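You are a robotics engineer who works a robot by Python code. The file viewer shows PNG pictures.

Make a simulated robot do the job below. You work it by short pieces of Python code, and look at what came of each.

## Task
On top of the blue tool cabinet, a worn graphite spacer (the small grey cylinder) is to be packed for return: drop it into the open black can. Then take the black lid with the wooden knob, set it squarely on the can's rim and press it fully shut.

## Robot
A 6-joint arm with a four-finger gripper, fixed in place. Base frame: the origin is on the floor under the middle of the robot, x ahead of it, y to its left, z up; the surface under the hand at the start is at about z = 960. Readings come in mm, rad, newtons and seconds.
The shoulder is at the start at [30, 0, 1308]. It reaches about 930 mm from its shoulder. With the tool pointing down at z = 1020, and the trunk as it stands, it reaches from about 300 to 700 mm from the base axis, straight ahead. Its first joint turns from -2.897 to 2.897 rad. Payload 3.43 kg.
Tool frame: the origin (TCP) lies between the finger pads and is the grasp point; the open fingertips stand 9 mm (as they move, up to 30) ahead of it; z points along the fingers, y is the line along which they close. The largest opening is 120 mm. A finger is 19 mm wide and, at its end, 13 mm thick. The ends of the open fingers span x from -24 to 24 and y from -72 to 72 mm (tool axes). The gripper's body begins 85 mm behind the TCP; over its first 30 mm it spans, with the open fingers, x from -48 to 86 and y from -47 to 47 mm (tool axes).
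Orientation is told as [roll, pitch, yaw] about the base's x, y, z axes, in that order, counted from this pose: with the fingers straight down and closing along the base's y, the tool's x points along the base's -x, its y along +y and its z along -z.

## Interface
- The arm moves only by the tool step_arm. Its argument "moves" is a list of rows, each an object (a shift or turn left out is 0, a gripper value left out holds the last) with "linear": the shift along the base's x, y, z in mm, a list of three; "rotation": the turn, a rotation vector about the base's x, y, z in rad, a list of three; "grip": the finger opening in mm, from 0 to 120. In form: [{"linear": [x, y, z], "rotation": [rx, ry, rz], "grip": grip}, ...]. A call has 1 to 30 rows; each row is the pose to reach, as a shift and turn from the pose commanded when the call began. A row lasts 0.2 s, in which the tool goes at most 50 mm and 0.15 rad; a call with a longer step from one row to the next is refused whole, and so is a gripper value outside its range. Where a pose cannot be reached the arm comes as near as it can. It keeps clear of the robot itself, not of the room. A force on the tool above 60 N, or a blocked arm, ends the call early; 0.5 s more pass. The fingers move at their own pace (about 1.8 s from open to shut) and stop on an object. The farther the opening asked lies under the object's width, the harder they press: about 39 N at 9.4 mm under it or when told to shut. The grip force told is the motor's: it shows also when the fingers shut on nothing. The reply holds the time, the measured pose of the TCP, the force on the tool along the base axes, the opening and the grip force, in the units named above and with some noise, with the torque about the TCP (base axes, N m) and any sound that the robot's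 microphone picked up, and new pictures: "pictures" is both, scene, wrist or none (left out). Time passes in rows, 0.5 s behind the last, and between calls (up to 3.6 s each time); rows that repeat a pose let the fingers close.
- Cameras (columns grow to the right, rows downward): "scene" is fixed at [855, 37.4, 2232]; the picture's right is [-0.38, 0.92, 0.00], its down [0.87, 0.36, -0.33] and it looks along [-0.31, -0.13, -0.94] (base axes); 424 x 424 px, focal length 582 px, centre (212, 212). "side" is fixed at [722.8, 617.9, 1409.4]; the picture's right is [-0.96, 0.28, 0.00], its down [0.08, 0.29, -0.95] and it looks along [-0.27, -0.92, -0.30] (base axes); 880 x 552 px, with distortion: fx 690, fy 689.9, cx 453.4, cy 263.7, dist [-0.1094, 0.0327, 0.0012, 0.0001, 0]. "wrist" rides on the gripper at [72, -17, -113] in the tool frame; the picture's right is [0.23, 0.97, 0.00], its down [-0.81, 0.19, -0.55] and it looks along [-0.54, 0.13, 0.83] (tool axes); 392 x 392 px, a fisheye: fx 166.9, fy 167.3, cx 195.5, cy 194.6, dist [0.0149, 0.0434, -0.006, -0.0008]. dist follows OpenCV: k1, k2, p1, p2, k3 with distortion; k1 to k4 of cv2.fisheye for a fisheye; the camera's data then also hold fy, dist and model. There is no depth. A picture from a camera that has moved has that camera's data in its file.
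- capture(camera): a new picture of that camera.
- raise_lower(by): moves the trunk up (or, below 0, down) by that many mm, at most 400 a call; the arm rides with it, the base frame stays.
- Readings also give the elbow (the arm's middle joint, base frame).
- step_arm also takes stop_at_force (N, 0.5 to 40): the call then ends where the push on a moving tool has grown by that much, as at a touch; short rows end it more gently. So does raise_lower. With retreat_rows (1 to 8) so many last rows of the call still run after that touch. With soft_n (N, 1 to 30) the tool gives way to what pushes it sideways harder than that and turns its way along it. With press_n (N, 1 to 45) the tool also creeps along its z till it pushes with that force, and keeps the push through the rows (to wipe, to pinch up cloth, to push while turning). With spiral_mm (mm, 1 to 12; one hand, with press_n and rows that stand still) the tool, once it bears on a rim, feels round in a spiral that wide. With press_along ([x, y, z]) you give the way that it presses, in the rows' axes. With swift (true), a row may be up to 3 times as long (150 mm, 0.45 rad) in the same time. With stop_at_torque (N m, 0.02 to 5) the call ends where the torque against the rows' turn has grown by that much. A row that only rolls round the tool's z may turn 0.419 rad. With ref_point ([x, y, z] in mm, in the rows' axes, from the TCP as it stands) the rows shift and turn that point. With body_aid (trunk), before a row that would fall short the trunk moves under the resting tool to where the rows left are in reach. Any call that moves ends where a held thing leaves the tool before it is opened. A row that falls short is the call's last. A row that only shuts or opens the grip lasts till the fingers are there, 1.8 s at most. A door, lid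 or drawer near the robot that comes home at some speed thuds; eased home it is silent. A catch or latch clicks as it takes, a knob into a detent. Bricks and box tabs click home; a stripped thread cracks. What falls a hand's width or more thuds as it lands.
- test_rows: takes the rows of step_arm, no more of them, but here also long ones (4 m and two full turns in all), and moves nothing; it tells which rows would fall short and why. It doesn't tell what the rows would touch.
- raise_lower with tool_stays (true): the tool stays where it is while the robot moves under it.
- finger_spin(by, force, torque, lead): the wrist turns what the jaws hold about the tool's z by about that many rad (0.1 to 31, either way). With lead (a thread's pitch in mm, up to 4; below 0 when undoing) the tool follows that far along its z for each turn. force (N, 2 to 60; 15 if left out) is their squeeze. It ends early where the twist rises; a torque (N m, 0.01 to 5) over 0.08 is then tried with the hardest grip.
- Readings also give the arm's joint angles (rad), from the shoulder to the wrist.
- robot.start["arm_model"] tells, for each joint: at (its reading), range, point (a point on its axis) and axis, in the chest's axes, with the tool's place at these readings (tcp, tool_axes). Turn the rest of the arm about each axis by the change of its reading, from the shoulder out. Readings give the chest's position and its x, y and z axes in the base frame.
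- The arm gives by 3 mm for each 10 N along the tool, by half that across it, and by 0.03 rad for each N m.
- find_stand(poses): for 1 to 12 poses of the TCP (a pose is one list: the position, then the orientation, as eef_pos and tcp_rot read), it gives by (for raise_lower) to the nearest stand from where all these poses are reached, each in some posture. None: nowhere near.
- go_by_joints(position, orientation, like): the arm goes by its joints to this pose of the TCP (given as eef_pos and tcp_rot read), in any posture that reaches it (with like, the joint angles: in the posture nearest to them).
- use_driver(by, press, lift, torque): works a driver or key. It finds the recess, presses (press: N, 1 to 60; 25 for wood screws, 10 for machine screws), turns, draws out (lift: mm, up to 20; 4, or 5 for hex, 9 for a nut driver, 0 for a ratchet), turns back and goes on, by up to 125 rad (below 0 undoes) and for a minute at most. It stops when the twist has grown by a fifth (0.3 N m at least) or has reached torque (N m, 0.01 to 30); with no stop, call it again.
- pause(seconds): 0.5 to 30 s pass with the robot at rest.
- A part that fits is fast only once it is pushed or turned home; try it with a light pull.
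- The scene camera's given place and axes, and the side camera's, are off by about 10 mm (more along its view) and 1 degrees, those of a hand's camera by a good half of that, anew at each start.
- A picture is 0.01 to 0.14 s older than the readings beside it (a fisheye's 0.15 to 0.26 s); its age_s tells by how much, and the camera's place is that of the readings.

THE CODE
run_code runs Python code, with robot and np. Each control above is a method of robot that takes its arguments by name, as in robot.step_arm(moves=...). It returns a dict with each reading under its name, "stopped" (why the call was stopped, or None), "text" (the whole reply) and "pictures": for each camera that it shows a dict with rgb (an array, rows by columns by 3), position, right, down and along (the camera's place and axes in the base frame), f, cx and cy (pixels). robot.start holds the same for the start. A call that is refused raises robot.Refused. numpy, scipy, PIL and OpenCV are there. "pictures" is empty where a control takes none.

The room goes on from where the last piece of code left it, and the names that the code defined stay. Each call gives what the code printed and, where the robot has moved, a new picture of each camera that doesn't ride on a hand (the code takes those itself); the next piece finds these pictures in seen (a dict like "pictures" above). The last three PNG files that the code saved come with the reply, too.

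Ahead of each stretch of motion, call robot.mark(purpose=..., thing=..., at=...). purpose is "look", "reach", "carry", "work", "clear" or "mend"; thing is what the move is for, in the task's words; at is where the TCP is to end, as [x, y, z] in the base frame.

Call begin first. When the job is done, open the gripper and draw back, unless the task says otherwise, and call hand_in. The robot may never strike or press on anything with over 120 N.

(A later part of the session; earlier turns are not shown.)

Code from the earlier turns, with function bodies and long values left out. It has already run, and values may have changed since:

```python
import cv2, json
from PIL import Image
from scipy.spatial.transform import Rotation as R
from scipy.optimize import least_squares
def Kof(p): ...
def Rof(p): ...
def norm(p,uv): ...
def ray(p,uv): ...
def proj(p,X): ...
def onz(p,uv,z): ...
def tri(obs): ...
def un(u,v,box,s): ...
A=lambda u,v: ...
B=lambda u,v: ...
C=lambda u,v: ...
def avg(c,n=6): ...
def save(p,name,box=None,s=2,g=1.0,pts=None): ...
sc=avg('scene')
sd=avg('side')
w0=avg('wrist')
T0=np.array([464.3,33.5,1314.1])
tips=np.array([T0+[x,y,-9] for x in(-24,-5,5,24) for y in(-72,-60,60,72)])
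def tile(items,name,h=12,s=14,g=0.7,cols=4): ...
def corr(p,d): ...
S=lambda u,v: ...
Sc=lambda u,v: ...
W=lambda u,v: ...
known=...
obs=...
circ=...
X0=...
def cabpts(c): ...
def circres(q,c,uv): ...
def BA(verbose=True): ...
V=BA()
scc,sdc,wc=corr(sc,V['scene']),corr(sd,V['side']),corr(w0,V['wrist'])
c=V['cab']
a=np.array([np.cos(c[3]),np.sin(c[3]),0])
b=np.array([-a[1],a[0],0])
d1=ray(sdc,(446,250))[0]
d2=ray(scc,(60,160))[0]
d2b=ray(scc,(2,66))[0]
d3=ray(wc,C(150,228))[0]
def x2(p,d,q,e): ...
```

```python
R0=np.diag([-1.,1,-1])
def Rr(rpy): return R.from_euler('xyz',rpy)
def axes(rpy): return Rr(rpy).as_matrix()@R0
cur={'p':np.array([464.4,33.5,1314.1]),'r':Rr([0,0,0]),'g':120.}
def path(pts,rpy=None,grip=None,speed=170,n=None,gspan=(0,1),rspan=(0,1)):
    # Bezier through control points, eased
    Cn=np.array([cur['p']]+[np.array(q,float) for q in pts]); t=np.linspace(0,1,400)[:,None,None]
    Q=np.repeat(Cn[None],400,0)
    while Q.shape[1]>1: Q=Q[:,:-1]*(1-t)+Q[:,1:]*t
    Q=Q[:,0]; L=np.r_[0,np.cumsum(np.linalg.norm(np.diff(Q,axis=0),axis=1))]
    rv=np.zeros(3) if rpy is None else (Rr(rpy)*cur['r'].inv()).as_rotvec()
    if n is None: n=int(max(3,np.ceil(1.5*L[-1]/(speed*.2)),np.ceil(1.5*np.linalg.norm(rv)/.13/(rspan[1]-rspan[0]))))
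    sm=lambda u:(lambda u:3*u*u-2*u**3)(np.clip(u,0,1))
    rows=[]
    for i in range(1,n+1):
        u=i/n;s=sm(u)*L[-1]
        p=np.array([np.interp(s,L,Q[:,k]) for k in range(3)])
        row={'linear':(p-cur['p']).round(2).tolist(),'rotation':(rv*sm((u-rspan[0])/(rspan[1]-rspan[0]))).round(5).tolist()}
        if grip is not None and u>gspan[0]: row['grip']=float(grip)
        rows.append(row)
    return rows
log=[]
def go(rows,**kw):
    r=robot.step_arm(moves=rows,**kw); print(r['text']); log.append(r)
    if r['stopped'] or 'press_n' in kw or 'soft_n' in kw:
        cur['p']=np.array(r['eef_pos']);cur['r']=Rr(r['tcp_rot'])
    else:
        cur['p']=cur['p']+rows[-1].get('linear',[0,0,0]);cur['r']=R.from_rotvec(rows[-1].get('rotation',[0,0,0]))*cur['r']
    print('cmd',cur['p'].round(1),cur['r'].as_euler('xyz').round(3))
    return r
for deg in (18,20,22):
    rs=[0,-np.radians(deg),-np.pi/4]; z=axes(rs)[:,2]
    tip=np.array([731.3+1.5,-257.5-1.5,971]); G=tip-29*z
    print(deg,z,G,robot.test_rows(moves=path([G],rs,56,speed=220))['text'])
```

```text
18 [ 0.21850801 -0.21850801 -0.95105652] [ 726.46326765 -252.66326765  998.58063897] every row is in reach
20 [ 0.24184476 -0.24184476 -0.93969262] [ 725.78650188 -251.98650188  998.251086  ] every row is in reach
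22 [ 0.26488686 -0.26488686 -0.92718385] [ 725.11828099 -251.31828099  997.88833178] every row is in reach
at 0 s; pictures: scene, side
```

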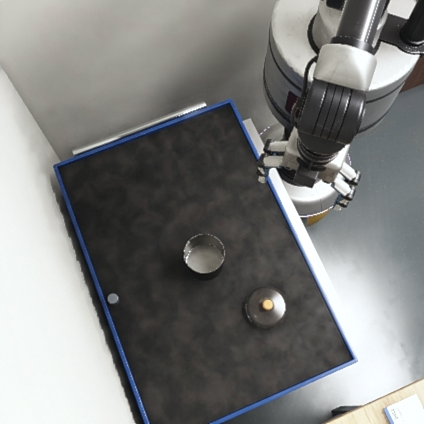

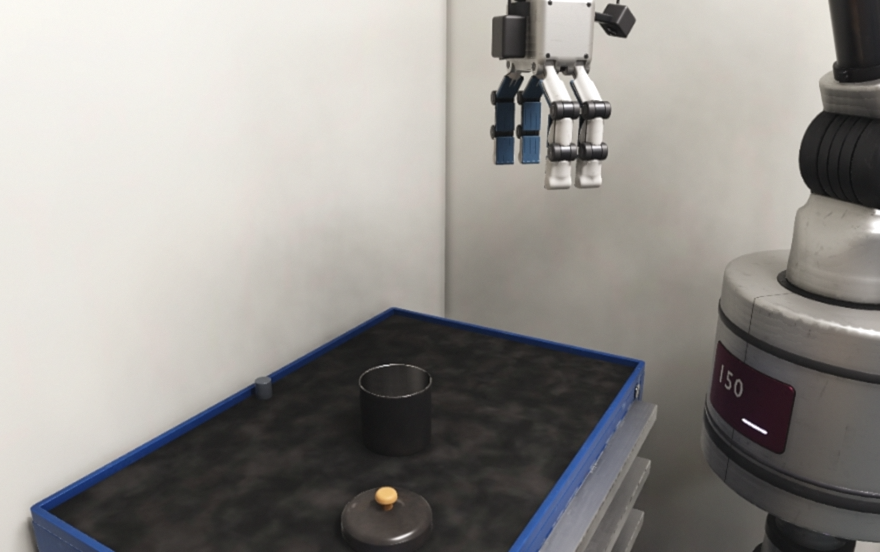

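```python
rs=[0,-np.radians(20),-np.pi/4]; z=axes(rs)[:,2]
tip=np.array([732.8,-259,971]); G=tip-29*z; pre=G-55*z
robot.mark(purpose='reach',thing='graphite spacer',at=G.round().tolist())
rows=path([pre-130*z,pre],rs,50,speed=220);print(len(rows))
r=go(rows)
w1=avg('wrist');w1['cam']='wrist';sd1=avg('side');sd1['cam']='side';sc1=avg('scene');sc1['cam']='scene'
def tipsof(p,rpy,w,ah=30): 
    return np.array([np.array(p)+axes(rpy)@[x,y,ah] for y in(-w/2,w/2) for x in(24,5,-5,-24)])
def ring(c,r,n=24): 
    t=np.linspace(0,2*np.pi,n,endpoint=False);return np.c_[c[0]+r*np.cos(t),c[1]+r*np.sin(t),np.full(n,c[2])]
X=np.r_[tipsof(r['eef_pos'],r['tcp_rot'],r['width']),ring(V['sp'],11.7,12),ring(V['can'],V['can'][3])]
save(w1,'a.png',None,3,.8,pts=proj(corr(w1,V['wrist']),X))
save(w1,'b.png',(130,120,260,230),9,.8,pts=proj(corr(w1,V['wrist']),X))
save(sd1,'c.png',(220,290,340,410),9,.8,pts=proj(corr(sd1,V['side']),X))
```

```text
16
clock: 3.7
eef_pos: [713.7, -238.2, 1049.9]
tcp_rot: [0.001, -0.349, -0.782]
force: [-0.4, 0.3, -0.1]
wrist_torque: [-0.02, -0.01, 0.0]
width: 49.6
grasp_force: 0.0
joint angles: [0.279, 1.197, 0.0, 0.86, -0.234, 0.789, 0.644]
elbow: [357.9, -95.5, 1404.1]
joints allow a turn about the tool's z of: [2.269, -3.665]
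trunk travel left (down, up): [-219.0, 221.0]
chest position: [0.2, 0.3, 1307.6]
chest axes: [[1.0, 0.0, 0.0001], [0.0, 1.0, 0.0], [-0.0001, 0.0, 1.0]]
cmd [ 712.5 -238.7 1049.9] [-0.    -0.349 -0.785]
at 4 s; pictures: scene, side, a.png, b.png, c.png
```

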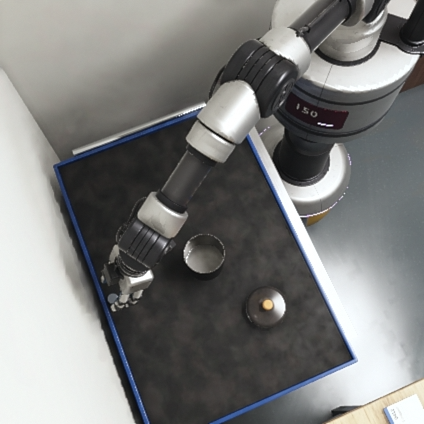

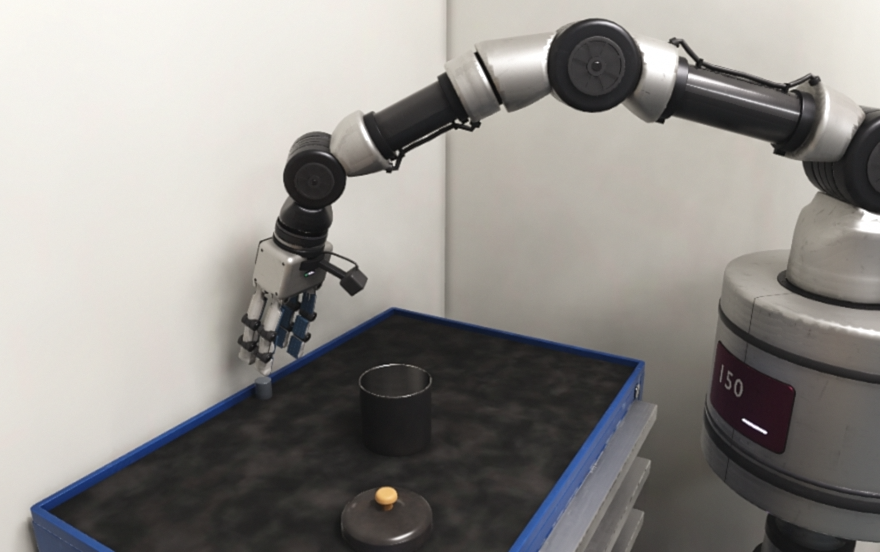

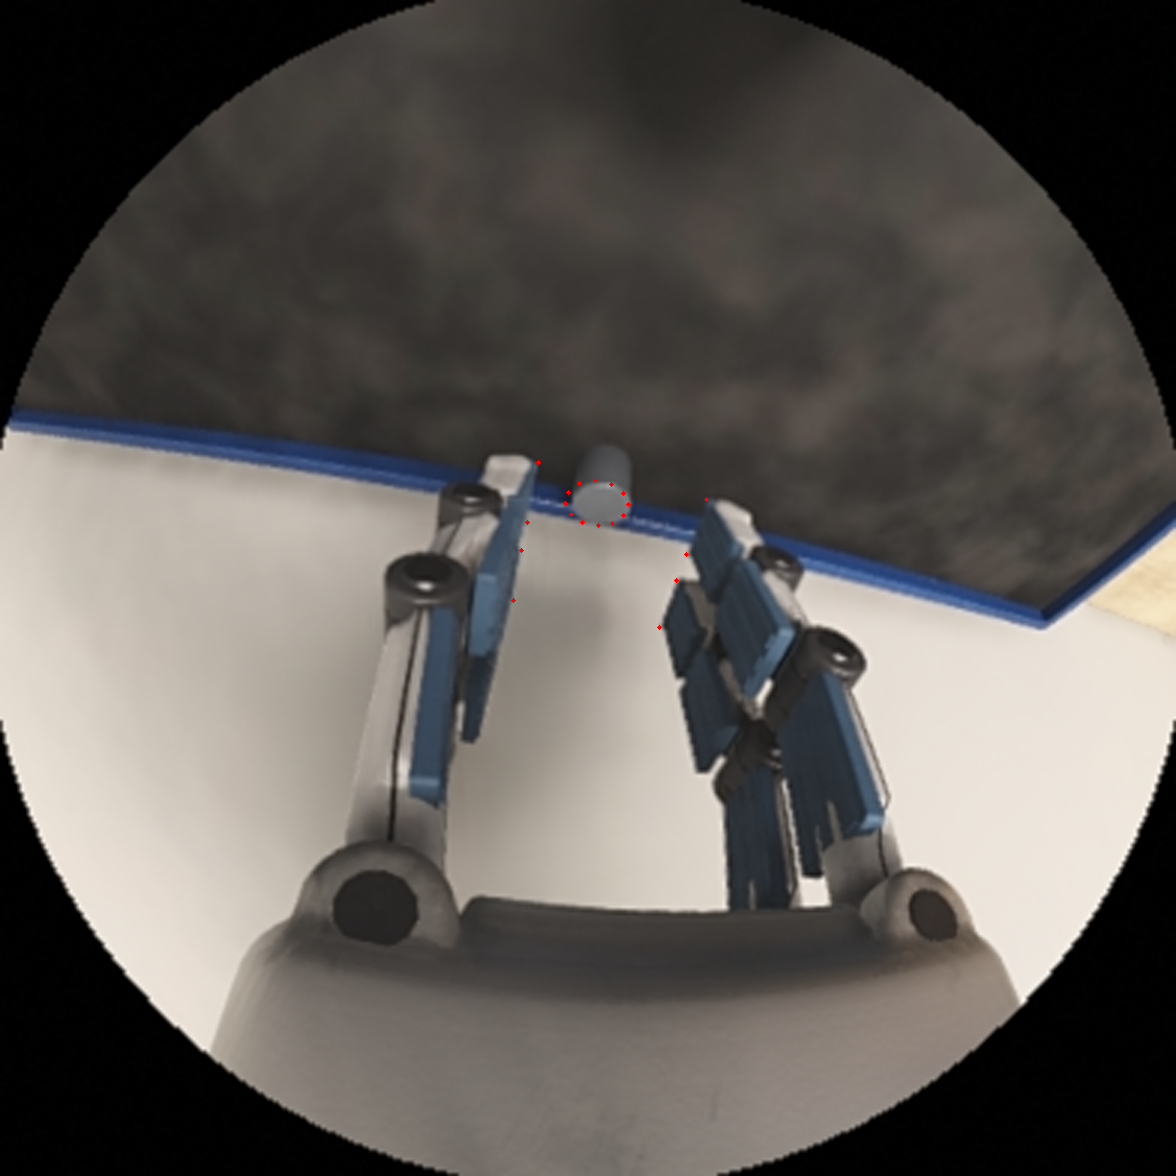

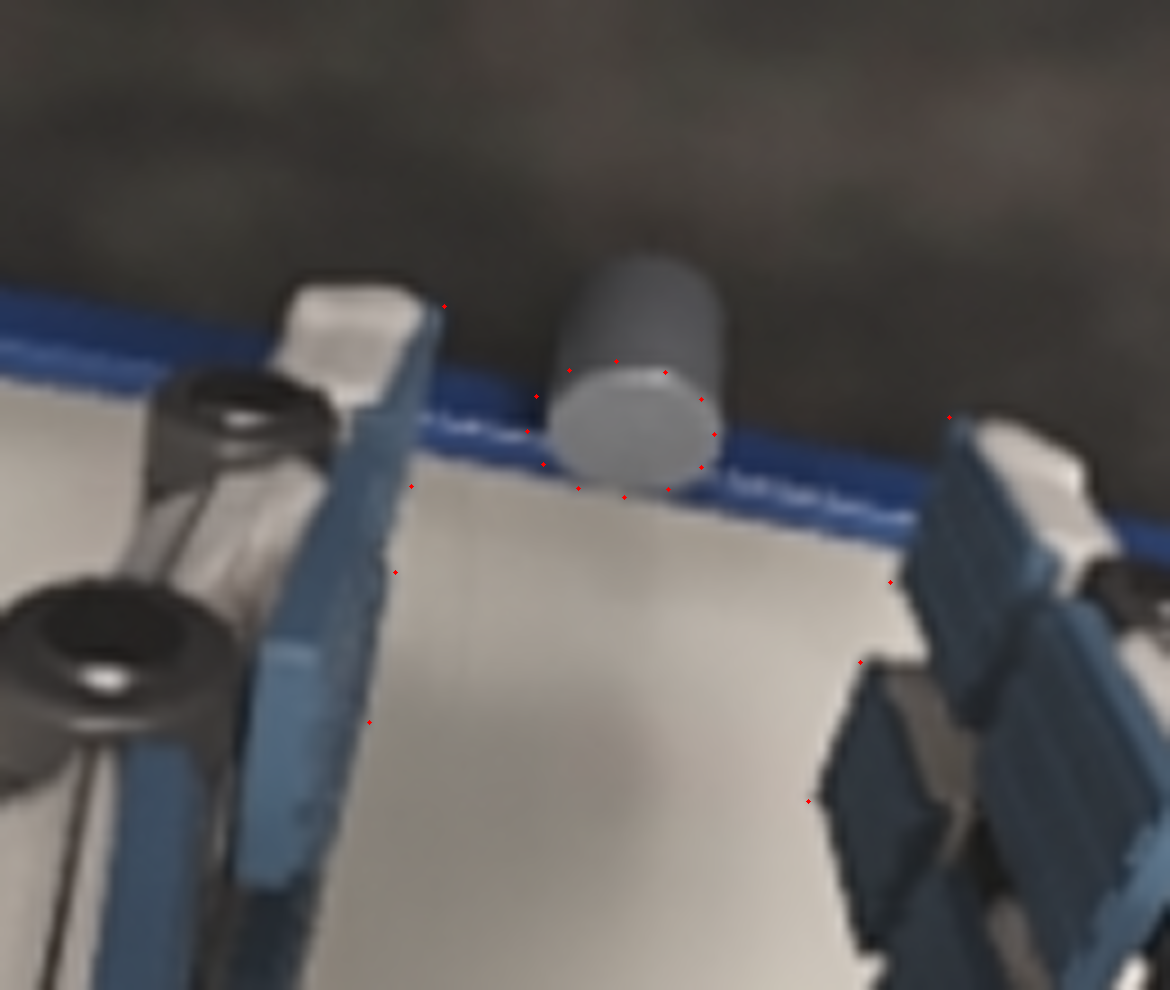

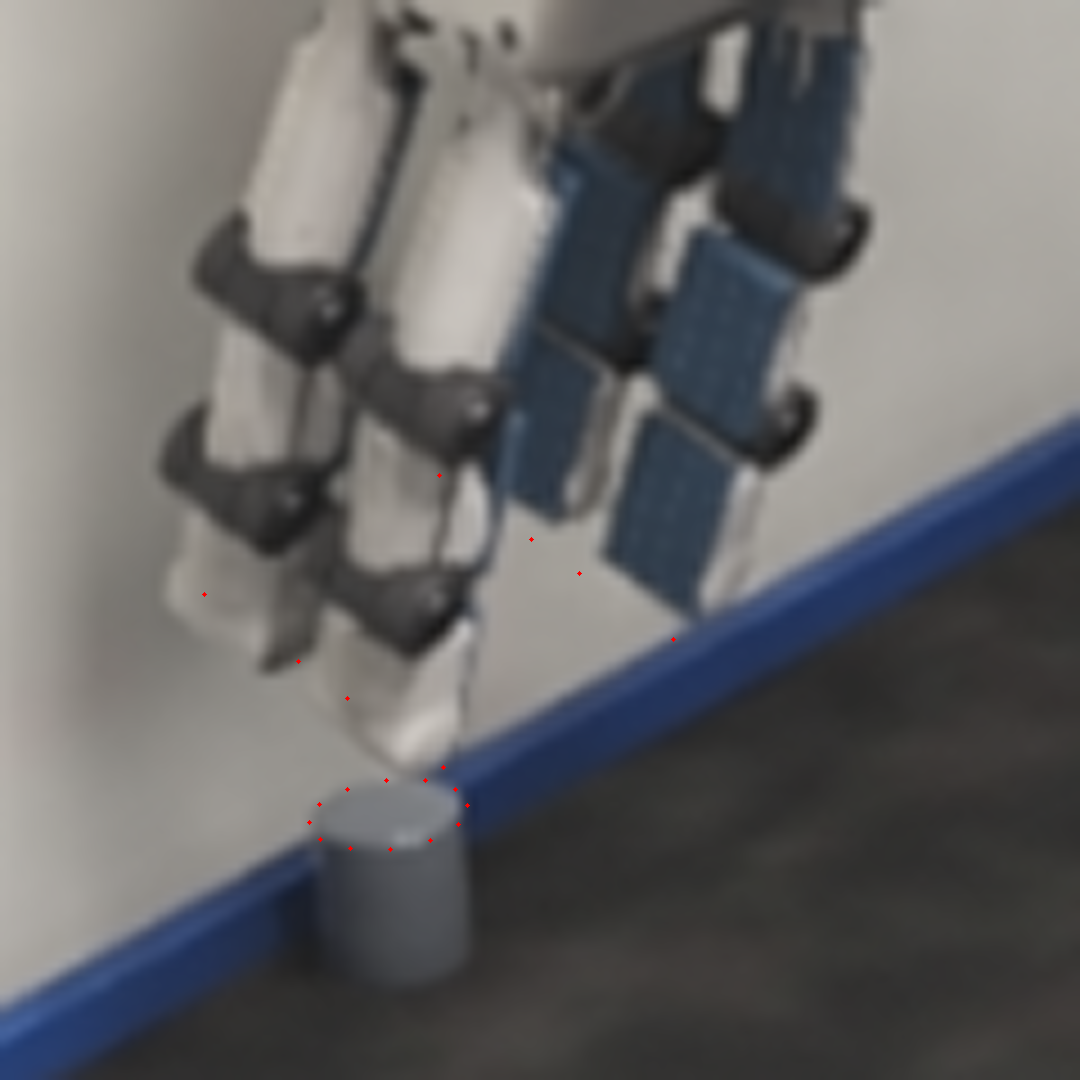

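```python
# tool pose from the (averaged) wrist camera data
Mw0=Rof(w0); camR=axes([0,0,0]).T@Mw0.T; camp=axes([0,0,0]).T@(w0['position']-T0)
print(camp,camR.T)
def toolof(w):
    Ax=Rof(w).T@camR.T; return w['position']-Ax@camp,Ax
p1,A1=toolof(w1);print(p1,R.from_matrix(A1@R0).as_euler('xyz'))
W1=lambda u,v:un(u,v,(130,120),9);S1=lambda u,v:un(u,v,(220,290),9)
X0['f50']=np.array([25,30.]);pri={'f50':(np.array([25,29.7]),np.array([.7,.7]))}
def fin(p,Ax,n,x,s): return lambda V:p+Ax@[x,s*V[n][0],V[n][1]]
known+=[(w1,fin(p1,A1,'f50',24,-1),W1(445,301),.7),(w1,fin(p1,A1,'f50',24,1),W1(953,414),.7),(w1,fin(p1,A1,'f50',5,1),W1(898,578),.7),(w1,fin(p1,A1,'f50',-5,1),W1(868,660),.7),(w1,fin(p1,A1,'f50',-24,1),W1(817,797),.7),
(sd1,fin(p1,A1,'f50',24,-1),S1(695,624),.7),(sd1,fin(p1,A1,'f50',5,-1),S1(600,556),.7),(sd1,fin(p1,A1,'f50',-5,-1),S1(555,525),.7)]
obs+=[('sp',w1,W1(634,432)),('c3',w1,C(1046,629))]
def BA(verbose=True):
    ks=list(X0);sz=np.cumsum([0]+[len(X0[k]) for k in ks])
    up=lambda x:{k:x[sz[i]:sz[i+1]] for i,k in enumerate(ks)}
    def res(x,show=False):
        V=up(x);r=[]
        for k,s in(('scene',1),('side',1),('wrist',.6)): r+=list(V[k]/(s*np.array([7,7,12,.012,.012,.012])))
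        for k,(m,s) in pri.items(): r+=list((V[k]-m)/s)
        pts=dict(V);pts.update(cabpts(V['cab']));cache={}
        def cq(p):
            if id(p) not in cache: cache[id(p)]=corr(p,V[p['cam']])
            return cache[id(p)]
        for p,X,uv,s in known:
            e=proj(cq(p),X(V) if callable(X) else X)[0]-uv;r+=list(e/s)
            if show:print('k',p['cam'],e.round(1),end='; ')
        for n,p,uv in obs:
            e=proj(cq(p),pts[n][:3])[0]-uv;r+=list(e/.6)
            if show:print(n,p['cam'],e.round(1),end='; ')
        for n,p,uv in circ:
            e=circres(cq(p),n(V) if callable(n) else V[n],uv);r+=list(e/.5/max(1,np.sqrt(len(e)/12)))
            if show:print(n if isinstance(n,str) else 'f',p['cam'],'mean %.2f rms %.2f'%(e.mean(),np.sqrt((e**2).mean())),end='; ')
        return np.array(r)
    s=least_squares(res,np.concatenate([X0[k] for k in ks]),x_scale='jac')
    V=up(s.x);Sg=up(np.sqrt(np.diag(np.linalg.pinv(s.jac.T@s.jac))))
    if verbose: res(s.x,True);print()
    for k in ks:print(k,V[k].round(3),'+-',Sg[k].round(3))
    return V
V=BA()
sdc=corr(sd,V['side']);q=corr(w1,V['wrist'])
print('r',np.linalg.norm(onz(q,W1(548,425),V['sp'][2])-onz(q,W1(721,440),V['sp'][2]))/2)
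def zfront(q,uv,c,r):
    d=ray(q,uv)[0];o=q['position'];D=np.linalg.norm(c[:2]-o[:2])-r;return o[2]+D*d[2]/np.linalg.norm(d[:2])
print('base z',zfront(sdc,S1(400,987),V['sp'],11),zfront(q,W1(655,255),V['sp'],11),zfront(sdc,B(885,620),V['can'],43))
```

```text
[  72.   -17.  -113.5] [[ 0.23060826  0.97304625 -0.00091257]
 [-0.81107512  0.19170343 -0.55263635]
 [-0.53756579  0.12818267  0.833422  ]]
[ 713.7278614  -237.93548619 1049.08419758] [ 0.00051075 -0.34817976 -0.78494116]
k side [ 0.  -0.3]; k side [ 0.3 -0.4]; k side [ 0.7 -0.2]; k side [ 0.8 -0.3]; k side [-1.  0.]; k side [-0.9  0.3]; k scene [ 0.4 -0.1]; k scene [-0.7  0.3]; k wrist [ 0.6 -0.9]; k wrist [ 0.2 -0.5]; k wrist [-0.  -0.8]; k wrist [-0.4 -0. ]; k wrist [0.1 0.2]; k wrist [-0.3  0.2]; k wrist [0.2 0.5]; k wrist [-0.8  0.9]; k wrist [-0.1 -0.2]; k wrist [0.5 0. ]; k wrist [-0.1  0.1]; k wrist [-0.1 -0.1]; k wrist [-0.4  0.1]; k side [-0.2  0. ]; k side [0.  0.4]; k side [-0.3  0. ]; c0 scene [0.1 0.2]; c1 scene [-0.1  0.3]; c2 scene [0.4 0.3]; c0 side [0.1 0. ]; c1 side [-0.3  0. ]; c3 side [ 0.2 -0. ]; c0 wrist [0.1 0. ]; c1 wrist [-0.2 -0.6]; c2 wrist [ 0.1 -0.1]; c3 wrist [0.4 0. ]; sp side [ 0.1 -0.1]; sp scene [-0.2  0.2]; knob scene [-0.1  0.2]; knob side [ 0.1 -0. ]; knob wrist [ 0.1 -0.1]; sp wrist [ 0.1 -0.1]; c3 wrist [-0.4  0.2]; can scene mean -0.11 rms 0.30; can side mean 0.07 rms 0.19; can wrist mean 0.01 rms 0.17; 
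scene [-4.484 -1.928 -1.161  0.017  0.004 -0.002] +- [4.399 4.377 3.509 0.004 0.004 0.003]
side [ 4.644 -5.075 -5.705  0.002  0.003  0.012] +- [2.042 1.585 2.043 0.002 0.003 0.002]
wrist [-5.365 -6.18   8.425 -0.005  0.002 -0.008] +- [0.498 0.488 0.628 0.003 0.003 0.002]
cab [ 500.848 -528.254  966.905    0.788  679.262  458.203] +- [1.279 2.325 1.138 0.003 2.218 1.475]
sp [ 734.137 -257.244  982.2  ] +- [0.803 0.995 1.194]
knob [621.803  56.128 996.767] +- [0.914 1.233 1.397]
can [ 579.003 -106.446 1038.242   42.957] +- [0.532 0.971 0.872 0.261]
f50 [25.261 29.461] +- [0.317 0.538]
r 11.071507340873763
base z 958.419712741679 959.2537118057764 960.693011625754
at 4 s; pictures: none, as the robot has not moved
```

```python
tip=np.array([735.5,-258.6,970.8]); G=tip-29.5*z
Gc=G+(cur['p']-p1)
robot.mark(purpose='reach',thing='graphite spacer',at=G.round().tolist())
rows=path([Gc],speed=70)
rows.append(dict(rows[-1],grip=12))
r=go(rows)
w2=avg('wrist',3);sd2=avg('side',3)
save(w2,'b.png',(130,120,260,230),8,.8)
save(sd2,'c.png',(220,300,340,420),8,.8)
```

```text
clock: 6.4
eef_pos: [725.6, -250.3, 999.4]
tcp_rot: [0.0, -0.349, -0.782]
force: [0.1, 0.3, -0.2]
wrist_torque: [0.0, 0.04, -0.03]
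width: 21.2
grasp_force: 32.2
joint angles: [0.291, 1.377, 0.0, 0.639, -0.22, 0.827, 0.616]
elbow: [371.0, -103.1, 1339.1]
joints allow a turn about the tool's z of: [2.269, -3.491]
trunk travel left (down, up): [-219.0, 221.0]
chest position: [0.3, 0.3, 1307.6]
chest axes: [[1.0, 0.0, 0.0], [0.0, 1.0, 0.0], [0.0, 0.0, 1.0]]
cmd [ 727.1 -252.2  999.4] [-0.    -0.349 -0.785]
at 6 s; pictures: scene, side, b.png, c.png
```

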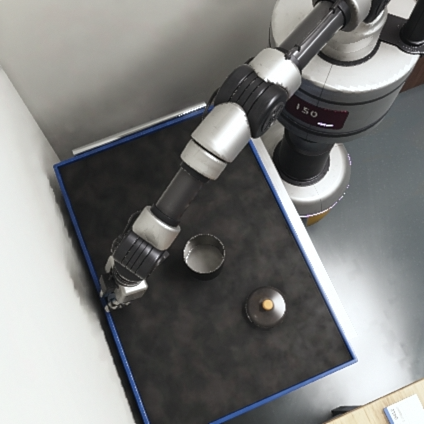

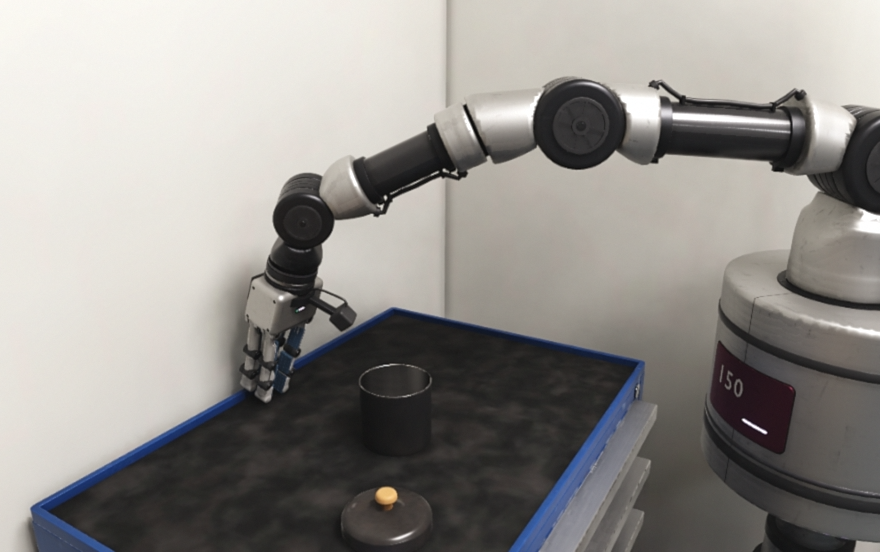

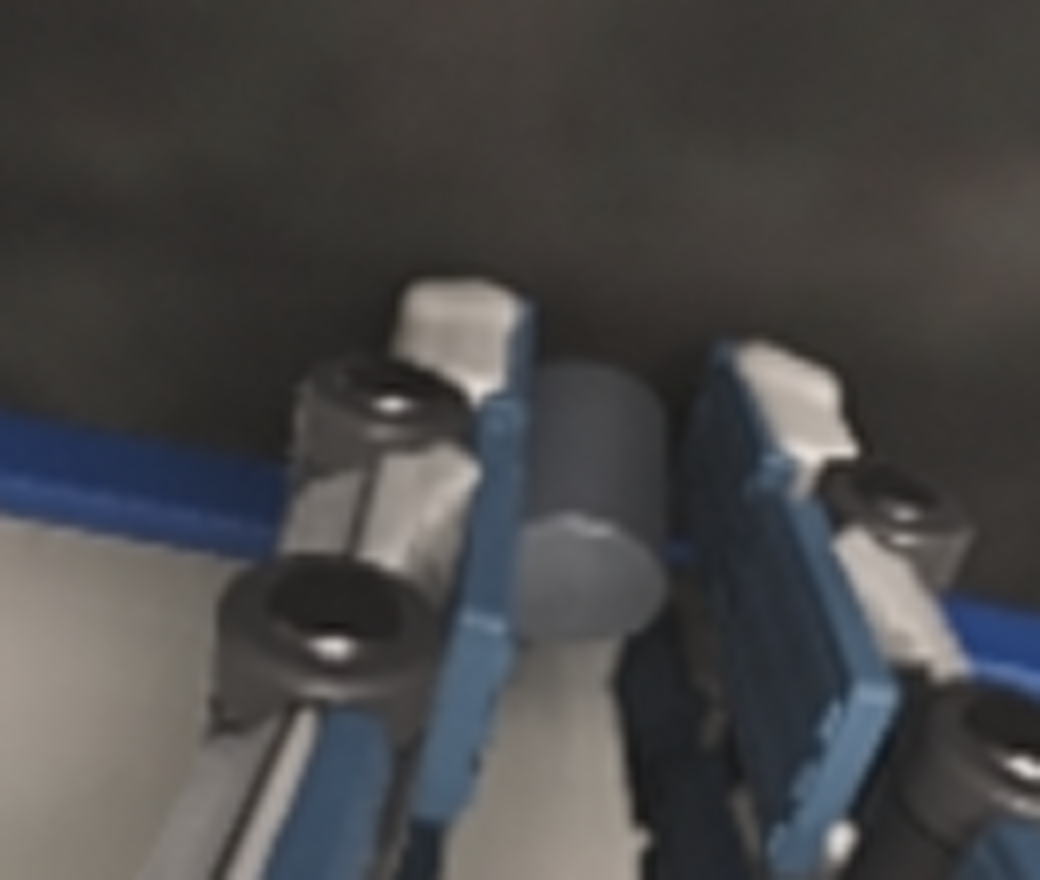

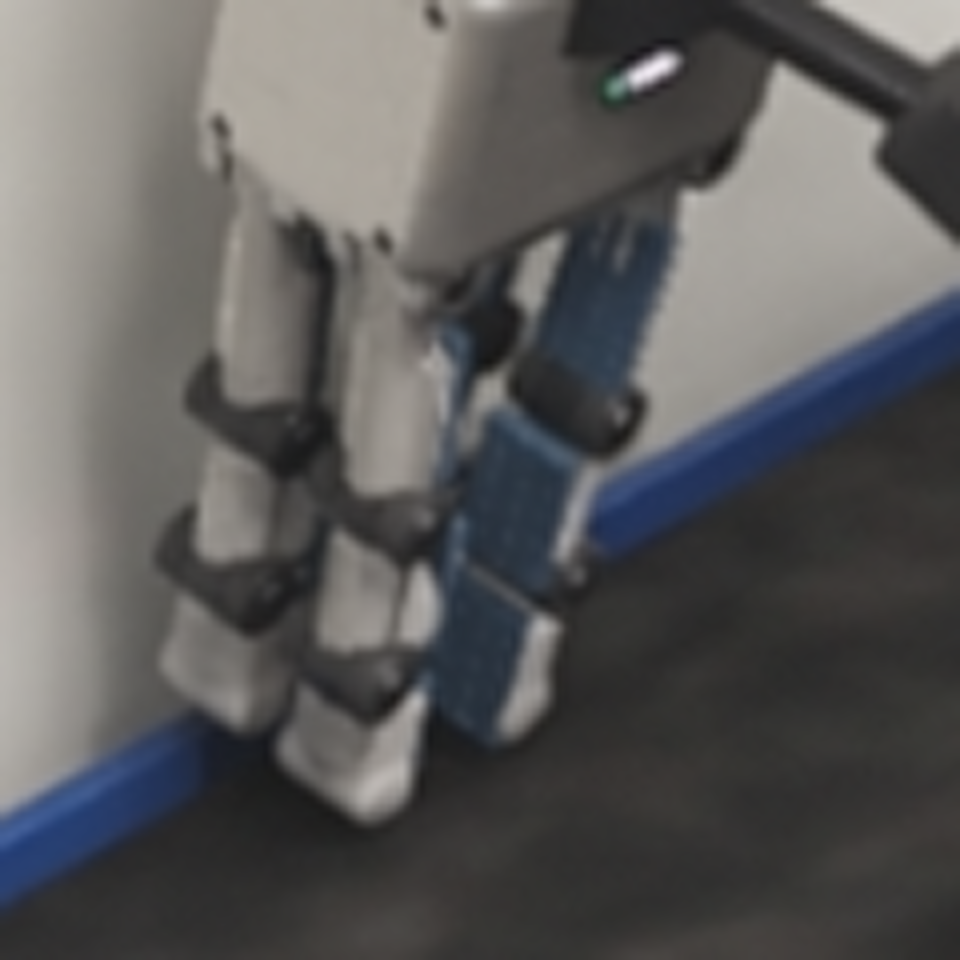

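```python
rl=[0,0,-np.radians(11)]
cx,cy=578.6,-106.7
rows=path([cur['p']-100*z,[680,-205,1170],[cx,cy,1170],[cx,cy,1130],[cx,cy,1100],[cx,cy,1056]],rl,speed=190,rspan=(.12,.8))
for q in rows:
    p=cur['p']+q['linear'];Ax=(R.from_rotvec(q['rotation'])*cur['r']).as_matrix()@R0;t=p+Ax[:,2]*29
    print(t.round(),np.hypot(t[0]-cx,t[1]-cy).round(1))
print(robot.test_rows(moves=rows)['text'])
```

```text
[ 733. -258.  977.] 216.1
[ 729. -255.  990.] 211.2
[ 723. -248. 1010.] 202.5
[ 714. -239. 1034.] 189.2
[ 701. -225. 1060.] 170.0
[ 682. -207. 1085.] 143.7
[ 659. -184. 1103.] 110.9
[ 632. -158. 1113.] 74.3
[ 606. -133. 1111.] 38.3
[ 587. -114. 1093.] 11.2
[ 580. -108. 1068.] 1.4
[ 579. -107. 1046.] 0.1
[ 579. -107. 1032.] 0.0
[ 579. -107. 1027.] 0.0
every row is in reach
at 6 s; pictures: scene, side
```

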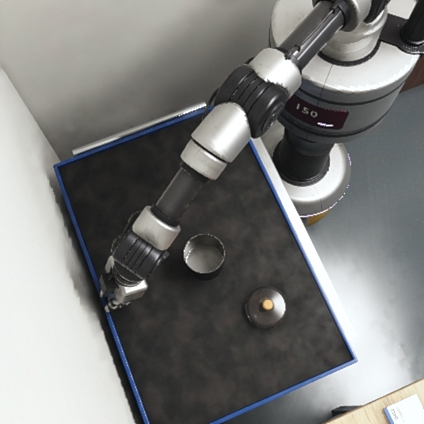

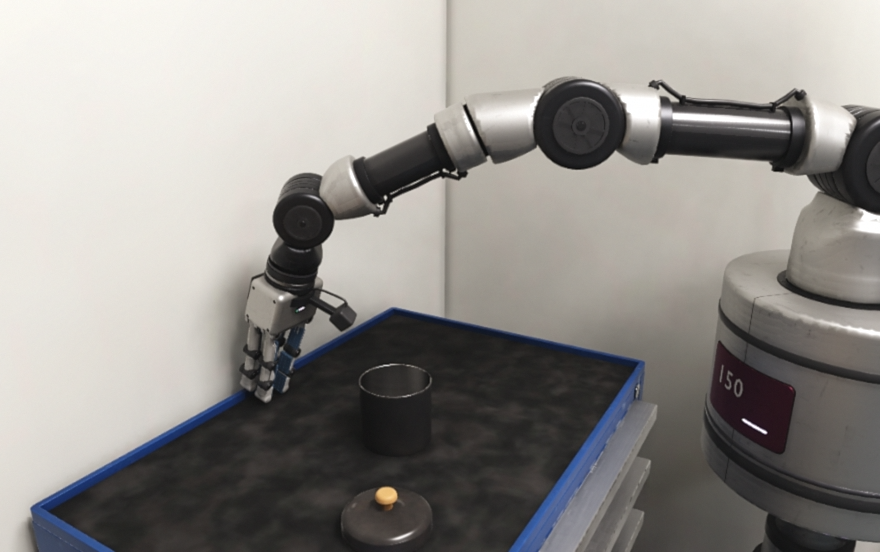

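```python
robot.mark(purpose='carry',thing='graphite spacer',at=[579,-107,1056])
r=go(rows)
def snap():
    o=[]
    for c in('wrist','side','scene'):
        p=avg(c,8 if c=='wrist' else 5);p['cam']=c;o.append(p)
    return o
w3,sd3,sc3=snap();p3,A3=toolof(w3);print(p3,R.from_matrix(A3@R0).as_euler('xyz'))
X=np.r_[tipsof(p3,r['tcp_rot'],r['width'],28.5),ring(V['can'],V['can'][3])]
save(w3,'a.png',None,3,.8)
save(w3,'b.png',(140,115,270,235),9,.8,pts=proj(corr(w3,V['wrist']),X))
save(sd3,'c.png',(340,310,460,420),9,.8,pts=proj(corr(sd3,V['side']),X))
```

```text
clock: 9.5
eef_pos: [577.9, -107.0, 1055.0]
tcp_rot: [0.0, 0.003, -0.197]
force: [-0.1, 0.2, -0.4]
wrist_torque: [0.0, -0.01, -0.01]
width: 21.2
grasp_force: 31.1
joint angles: [0.192, 0.888, 0.0, 1.443, -0.002, 0.812, 0.003]
elbow: [322.8, -59.8, 1504.1]
joints allow a turn about the tool's z of: [2.967, -2.967]
trunk travel left (down, up): [-219.0, 221.0]
chest position: [0.3, 0.3, 1307.5]
chest axes: [[1.0, 0.0, 0.0], [0.0, 1.0, 0.0], [0.0, 0.0, 1.0]]
cmd [ 578.6 -106.7 1056. ] [ 0.    -0.    -0.192]
[ 578.34713289 -106.72359621 1054.38609253] [-0.00152325  0.00401472 -0.19457808]
at 10 s; pictures: scene, side, a.png, b.png, c.png
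```

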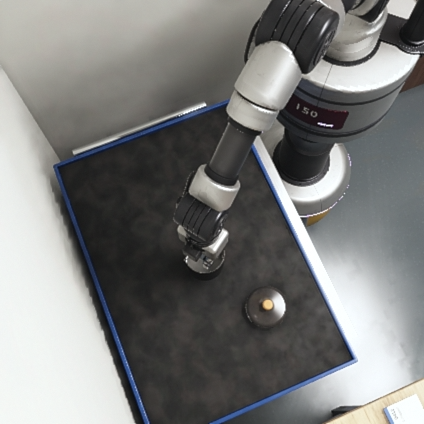

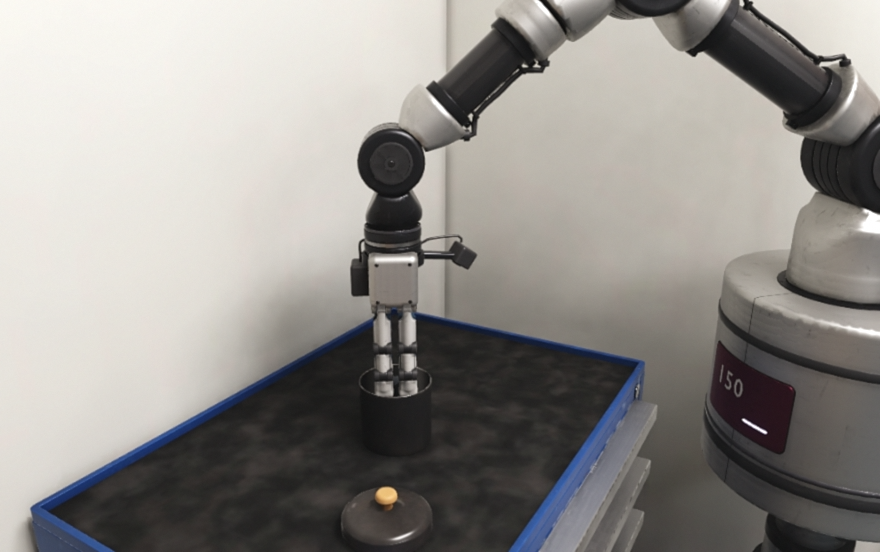

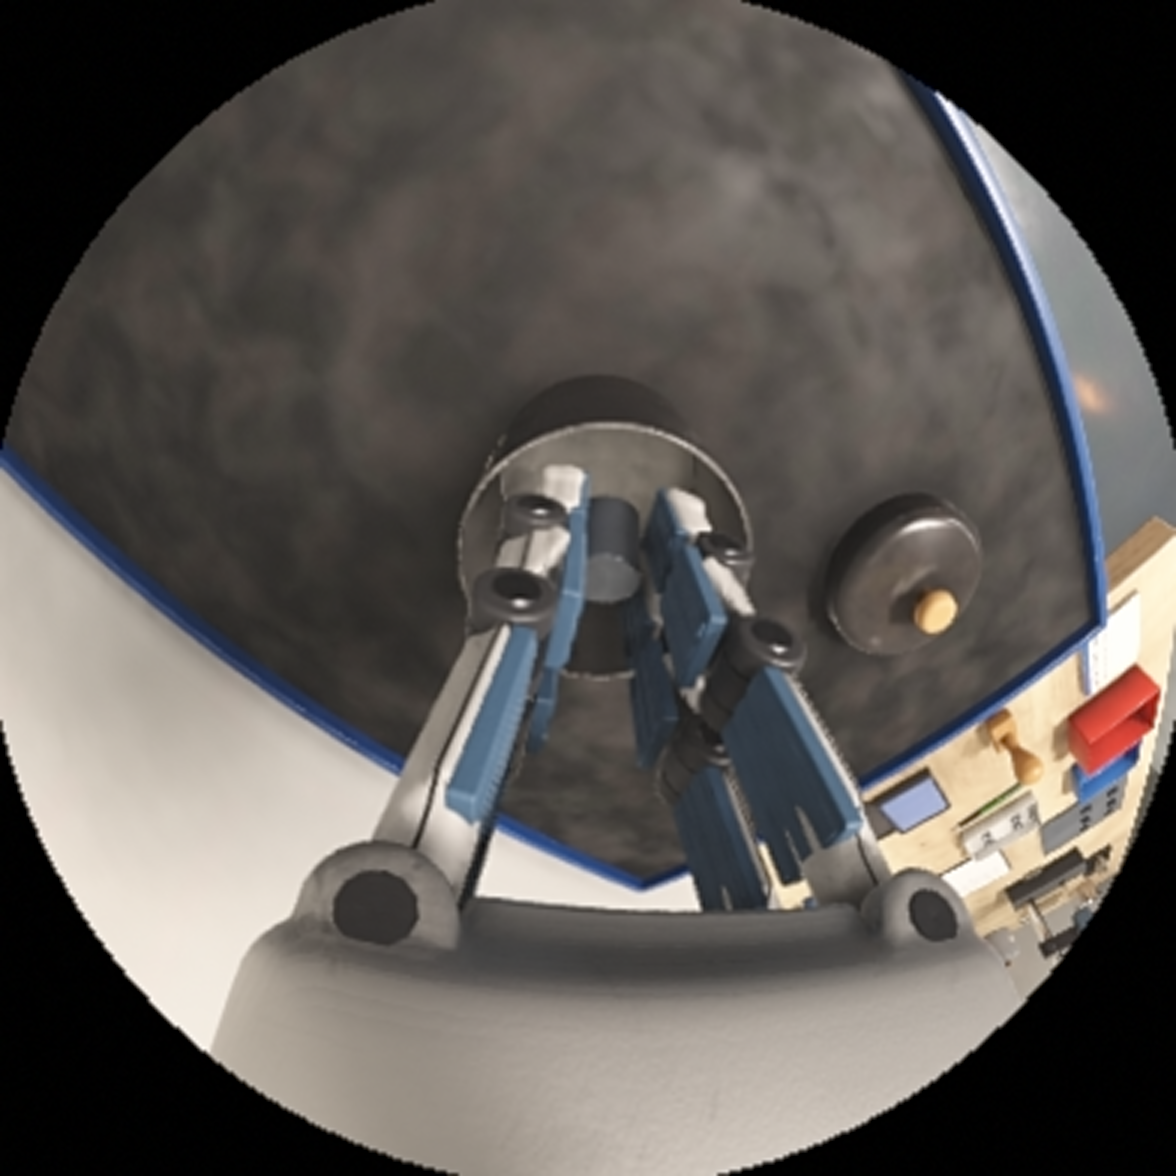

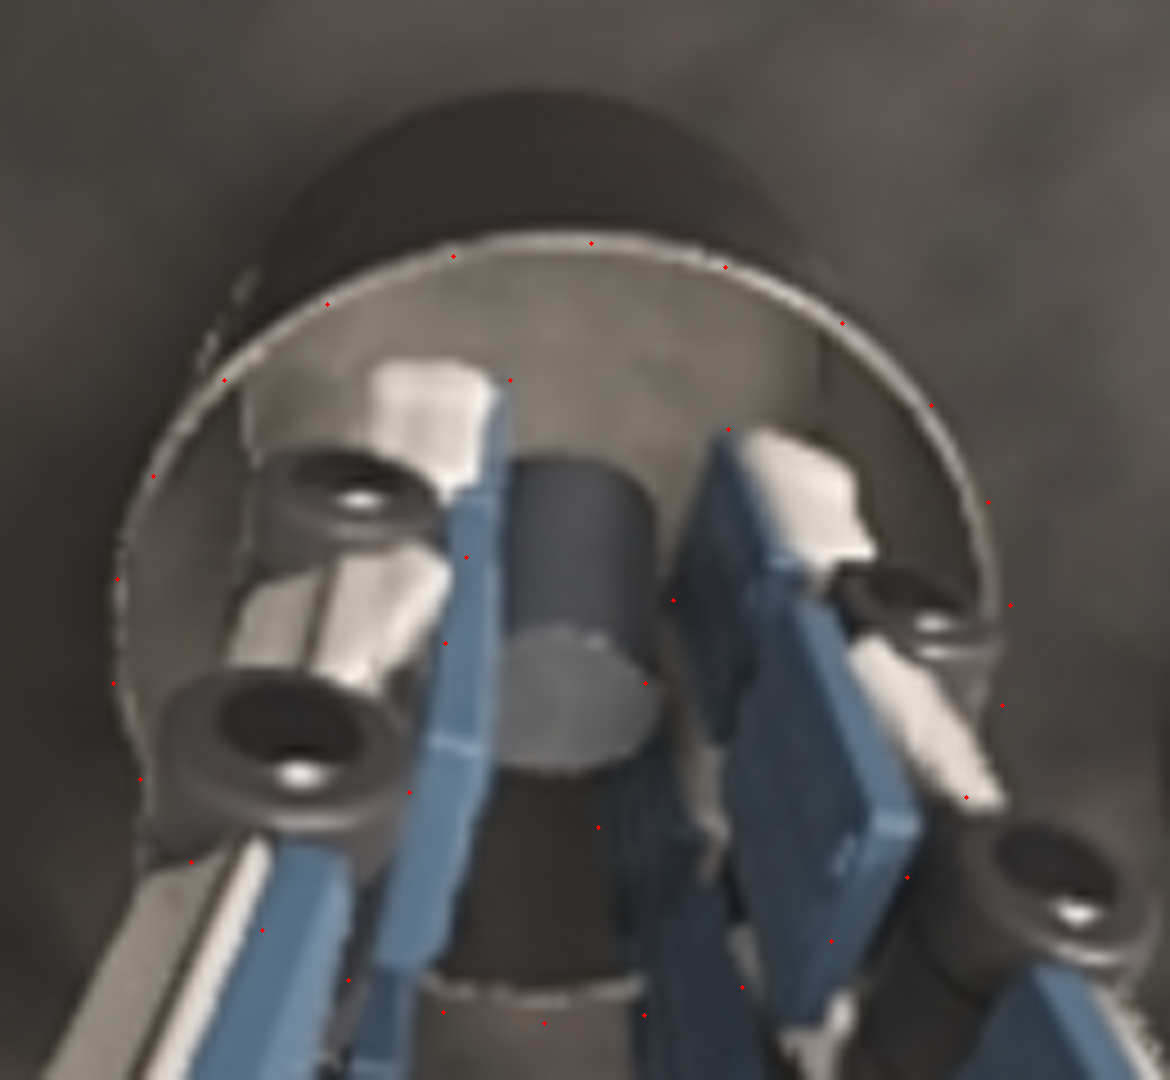

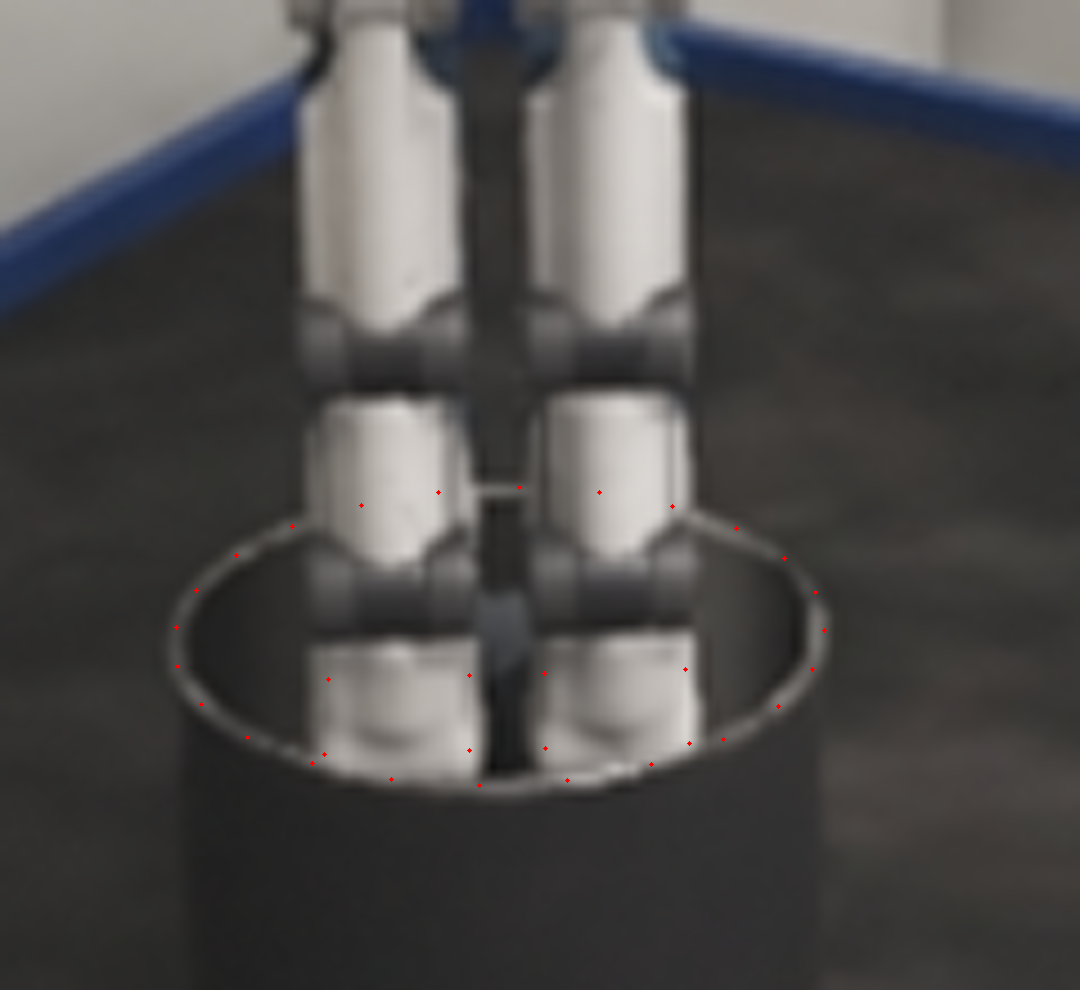

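```python
robot.mark(purpose='clear',thing='graphite spacer',at=[579,-107,1056])
r=go([{'linear':[0,0,0],'rotation':[0,0,0],'grip':29}])
w4,sd4,sc4=snap();p4,A4=toolof(w4);print(p4,R.from_matrix(A4@R0).as_euler('xyz'))
save(w4,'a.png',(140,115,270,235),9,.8)
save(w4,'b.png',(262,152,342,232),13,.7)
save(sd4,'c.png',(330,472,445,552),11,.6)
```

```text
clock: 10.1
eef_pos: [577.8, -107.2, 1055.3]
tcp_rot: [0.0, 0.001, -0.197]
force: [-1.2, -0.5, 0.1]
mean force: [-0.24, 0.04, -0.41]
wrist_torque: [0.01, 0.01, 0.0]
width: 28.9
grasp_force: 0.0
joint angles: [0.192, 0.888, 0.0, 1.445, -0.002, 0.812, 0.003]
elbow: [322.8, -59.8, 1504.1]
joints allow a turn about the tool's z of: [2.967, -2.967]
trunk travel left (down, up): [-219.0, 221.0]
chest position: [0.3, 0.3, 1307.6]
chest axes: [[1.0, 0.0, 0.0], [0.0, 1.0, 0.0], [0.0, 0.0, 1.0]]
cmd [ 578.6 -106.7 1056. ] [ 0.    -0.    -0.192]
[ 578.21542476 -106.86699976 1054.72917935] [-0.00164025  0.00338528 -0.19480285]
at 10 s; pictures: scene, side, a.png, b.png, c.png
```

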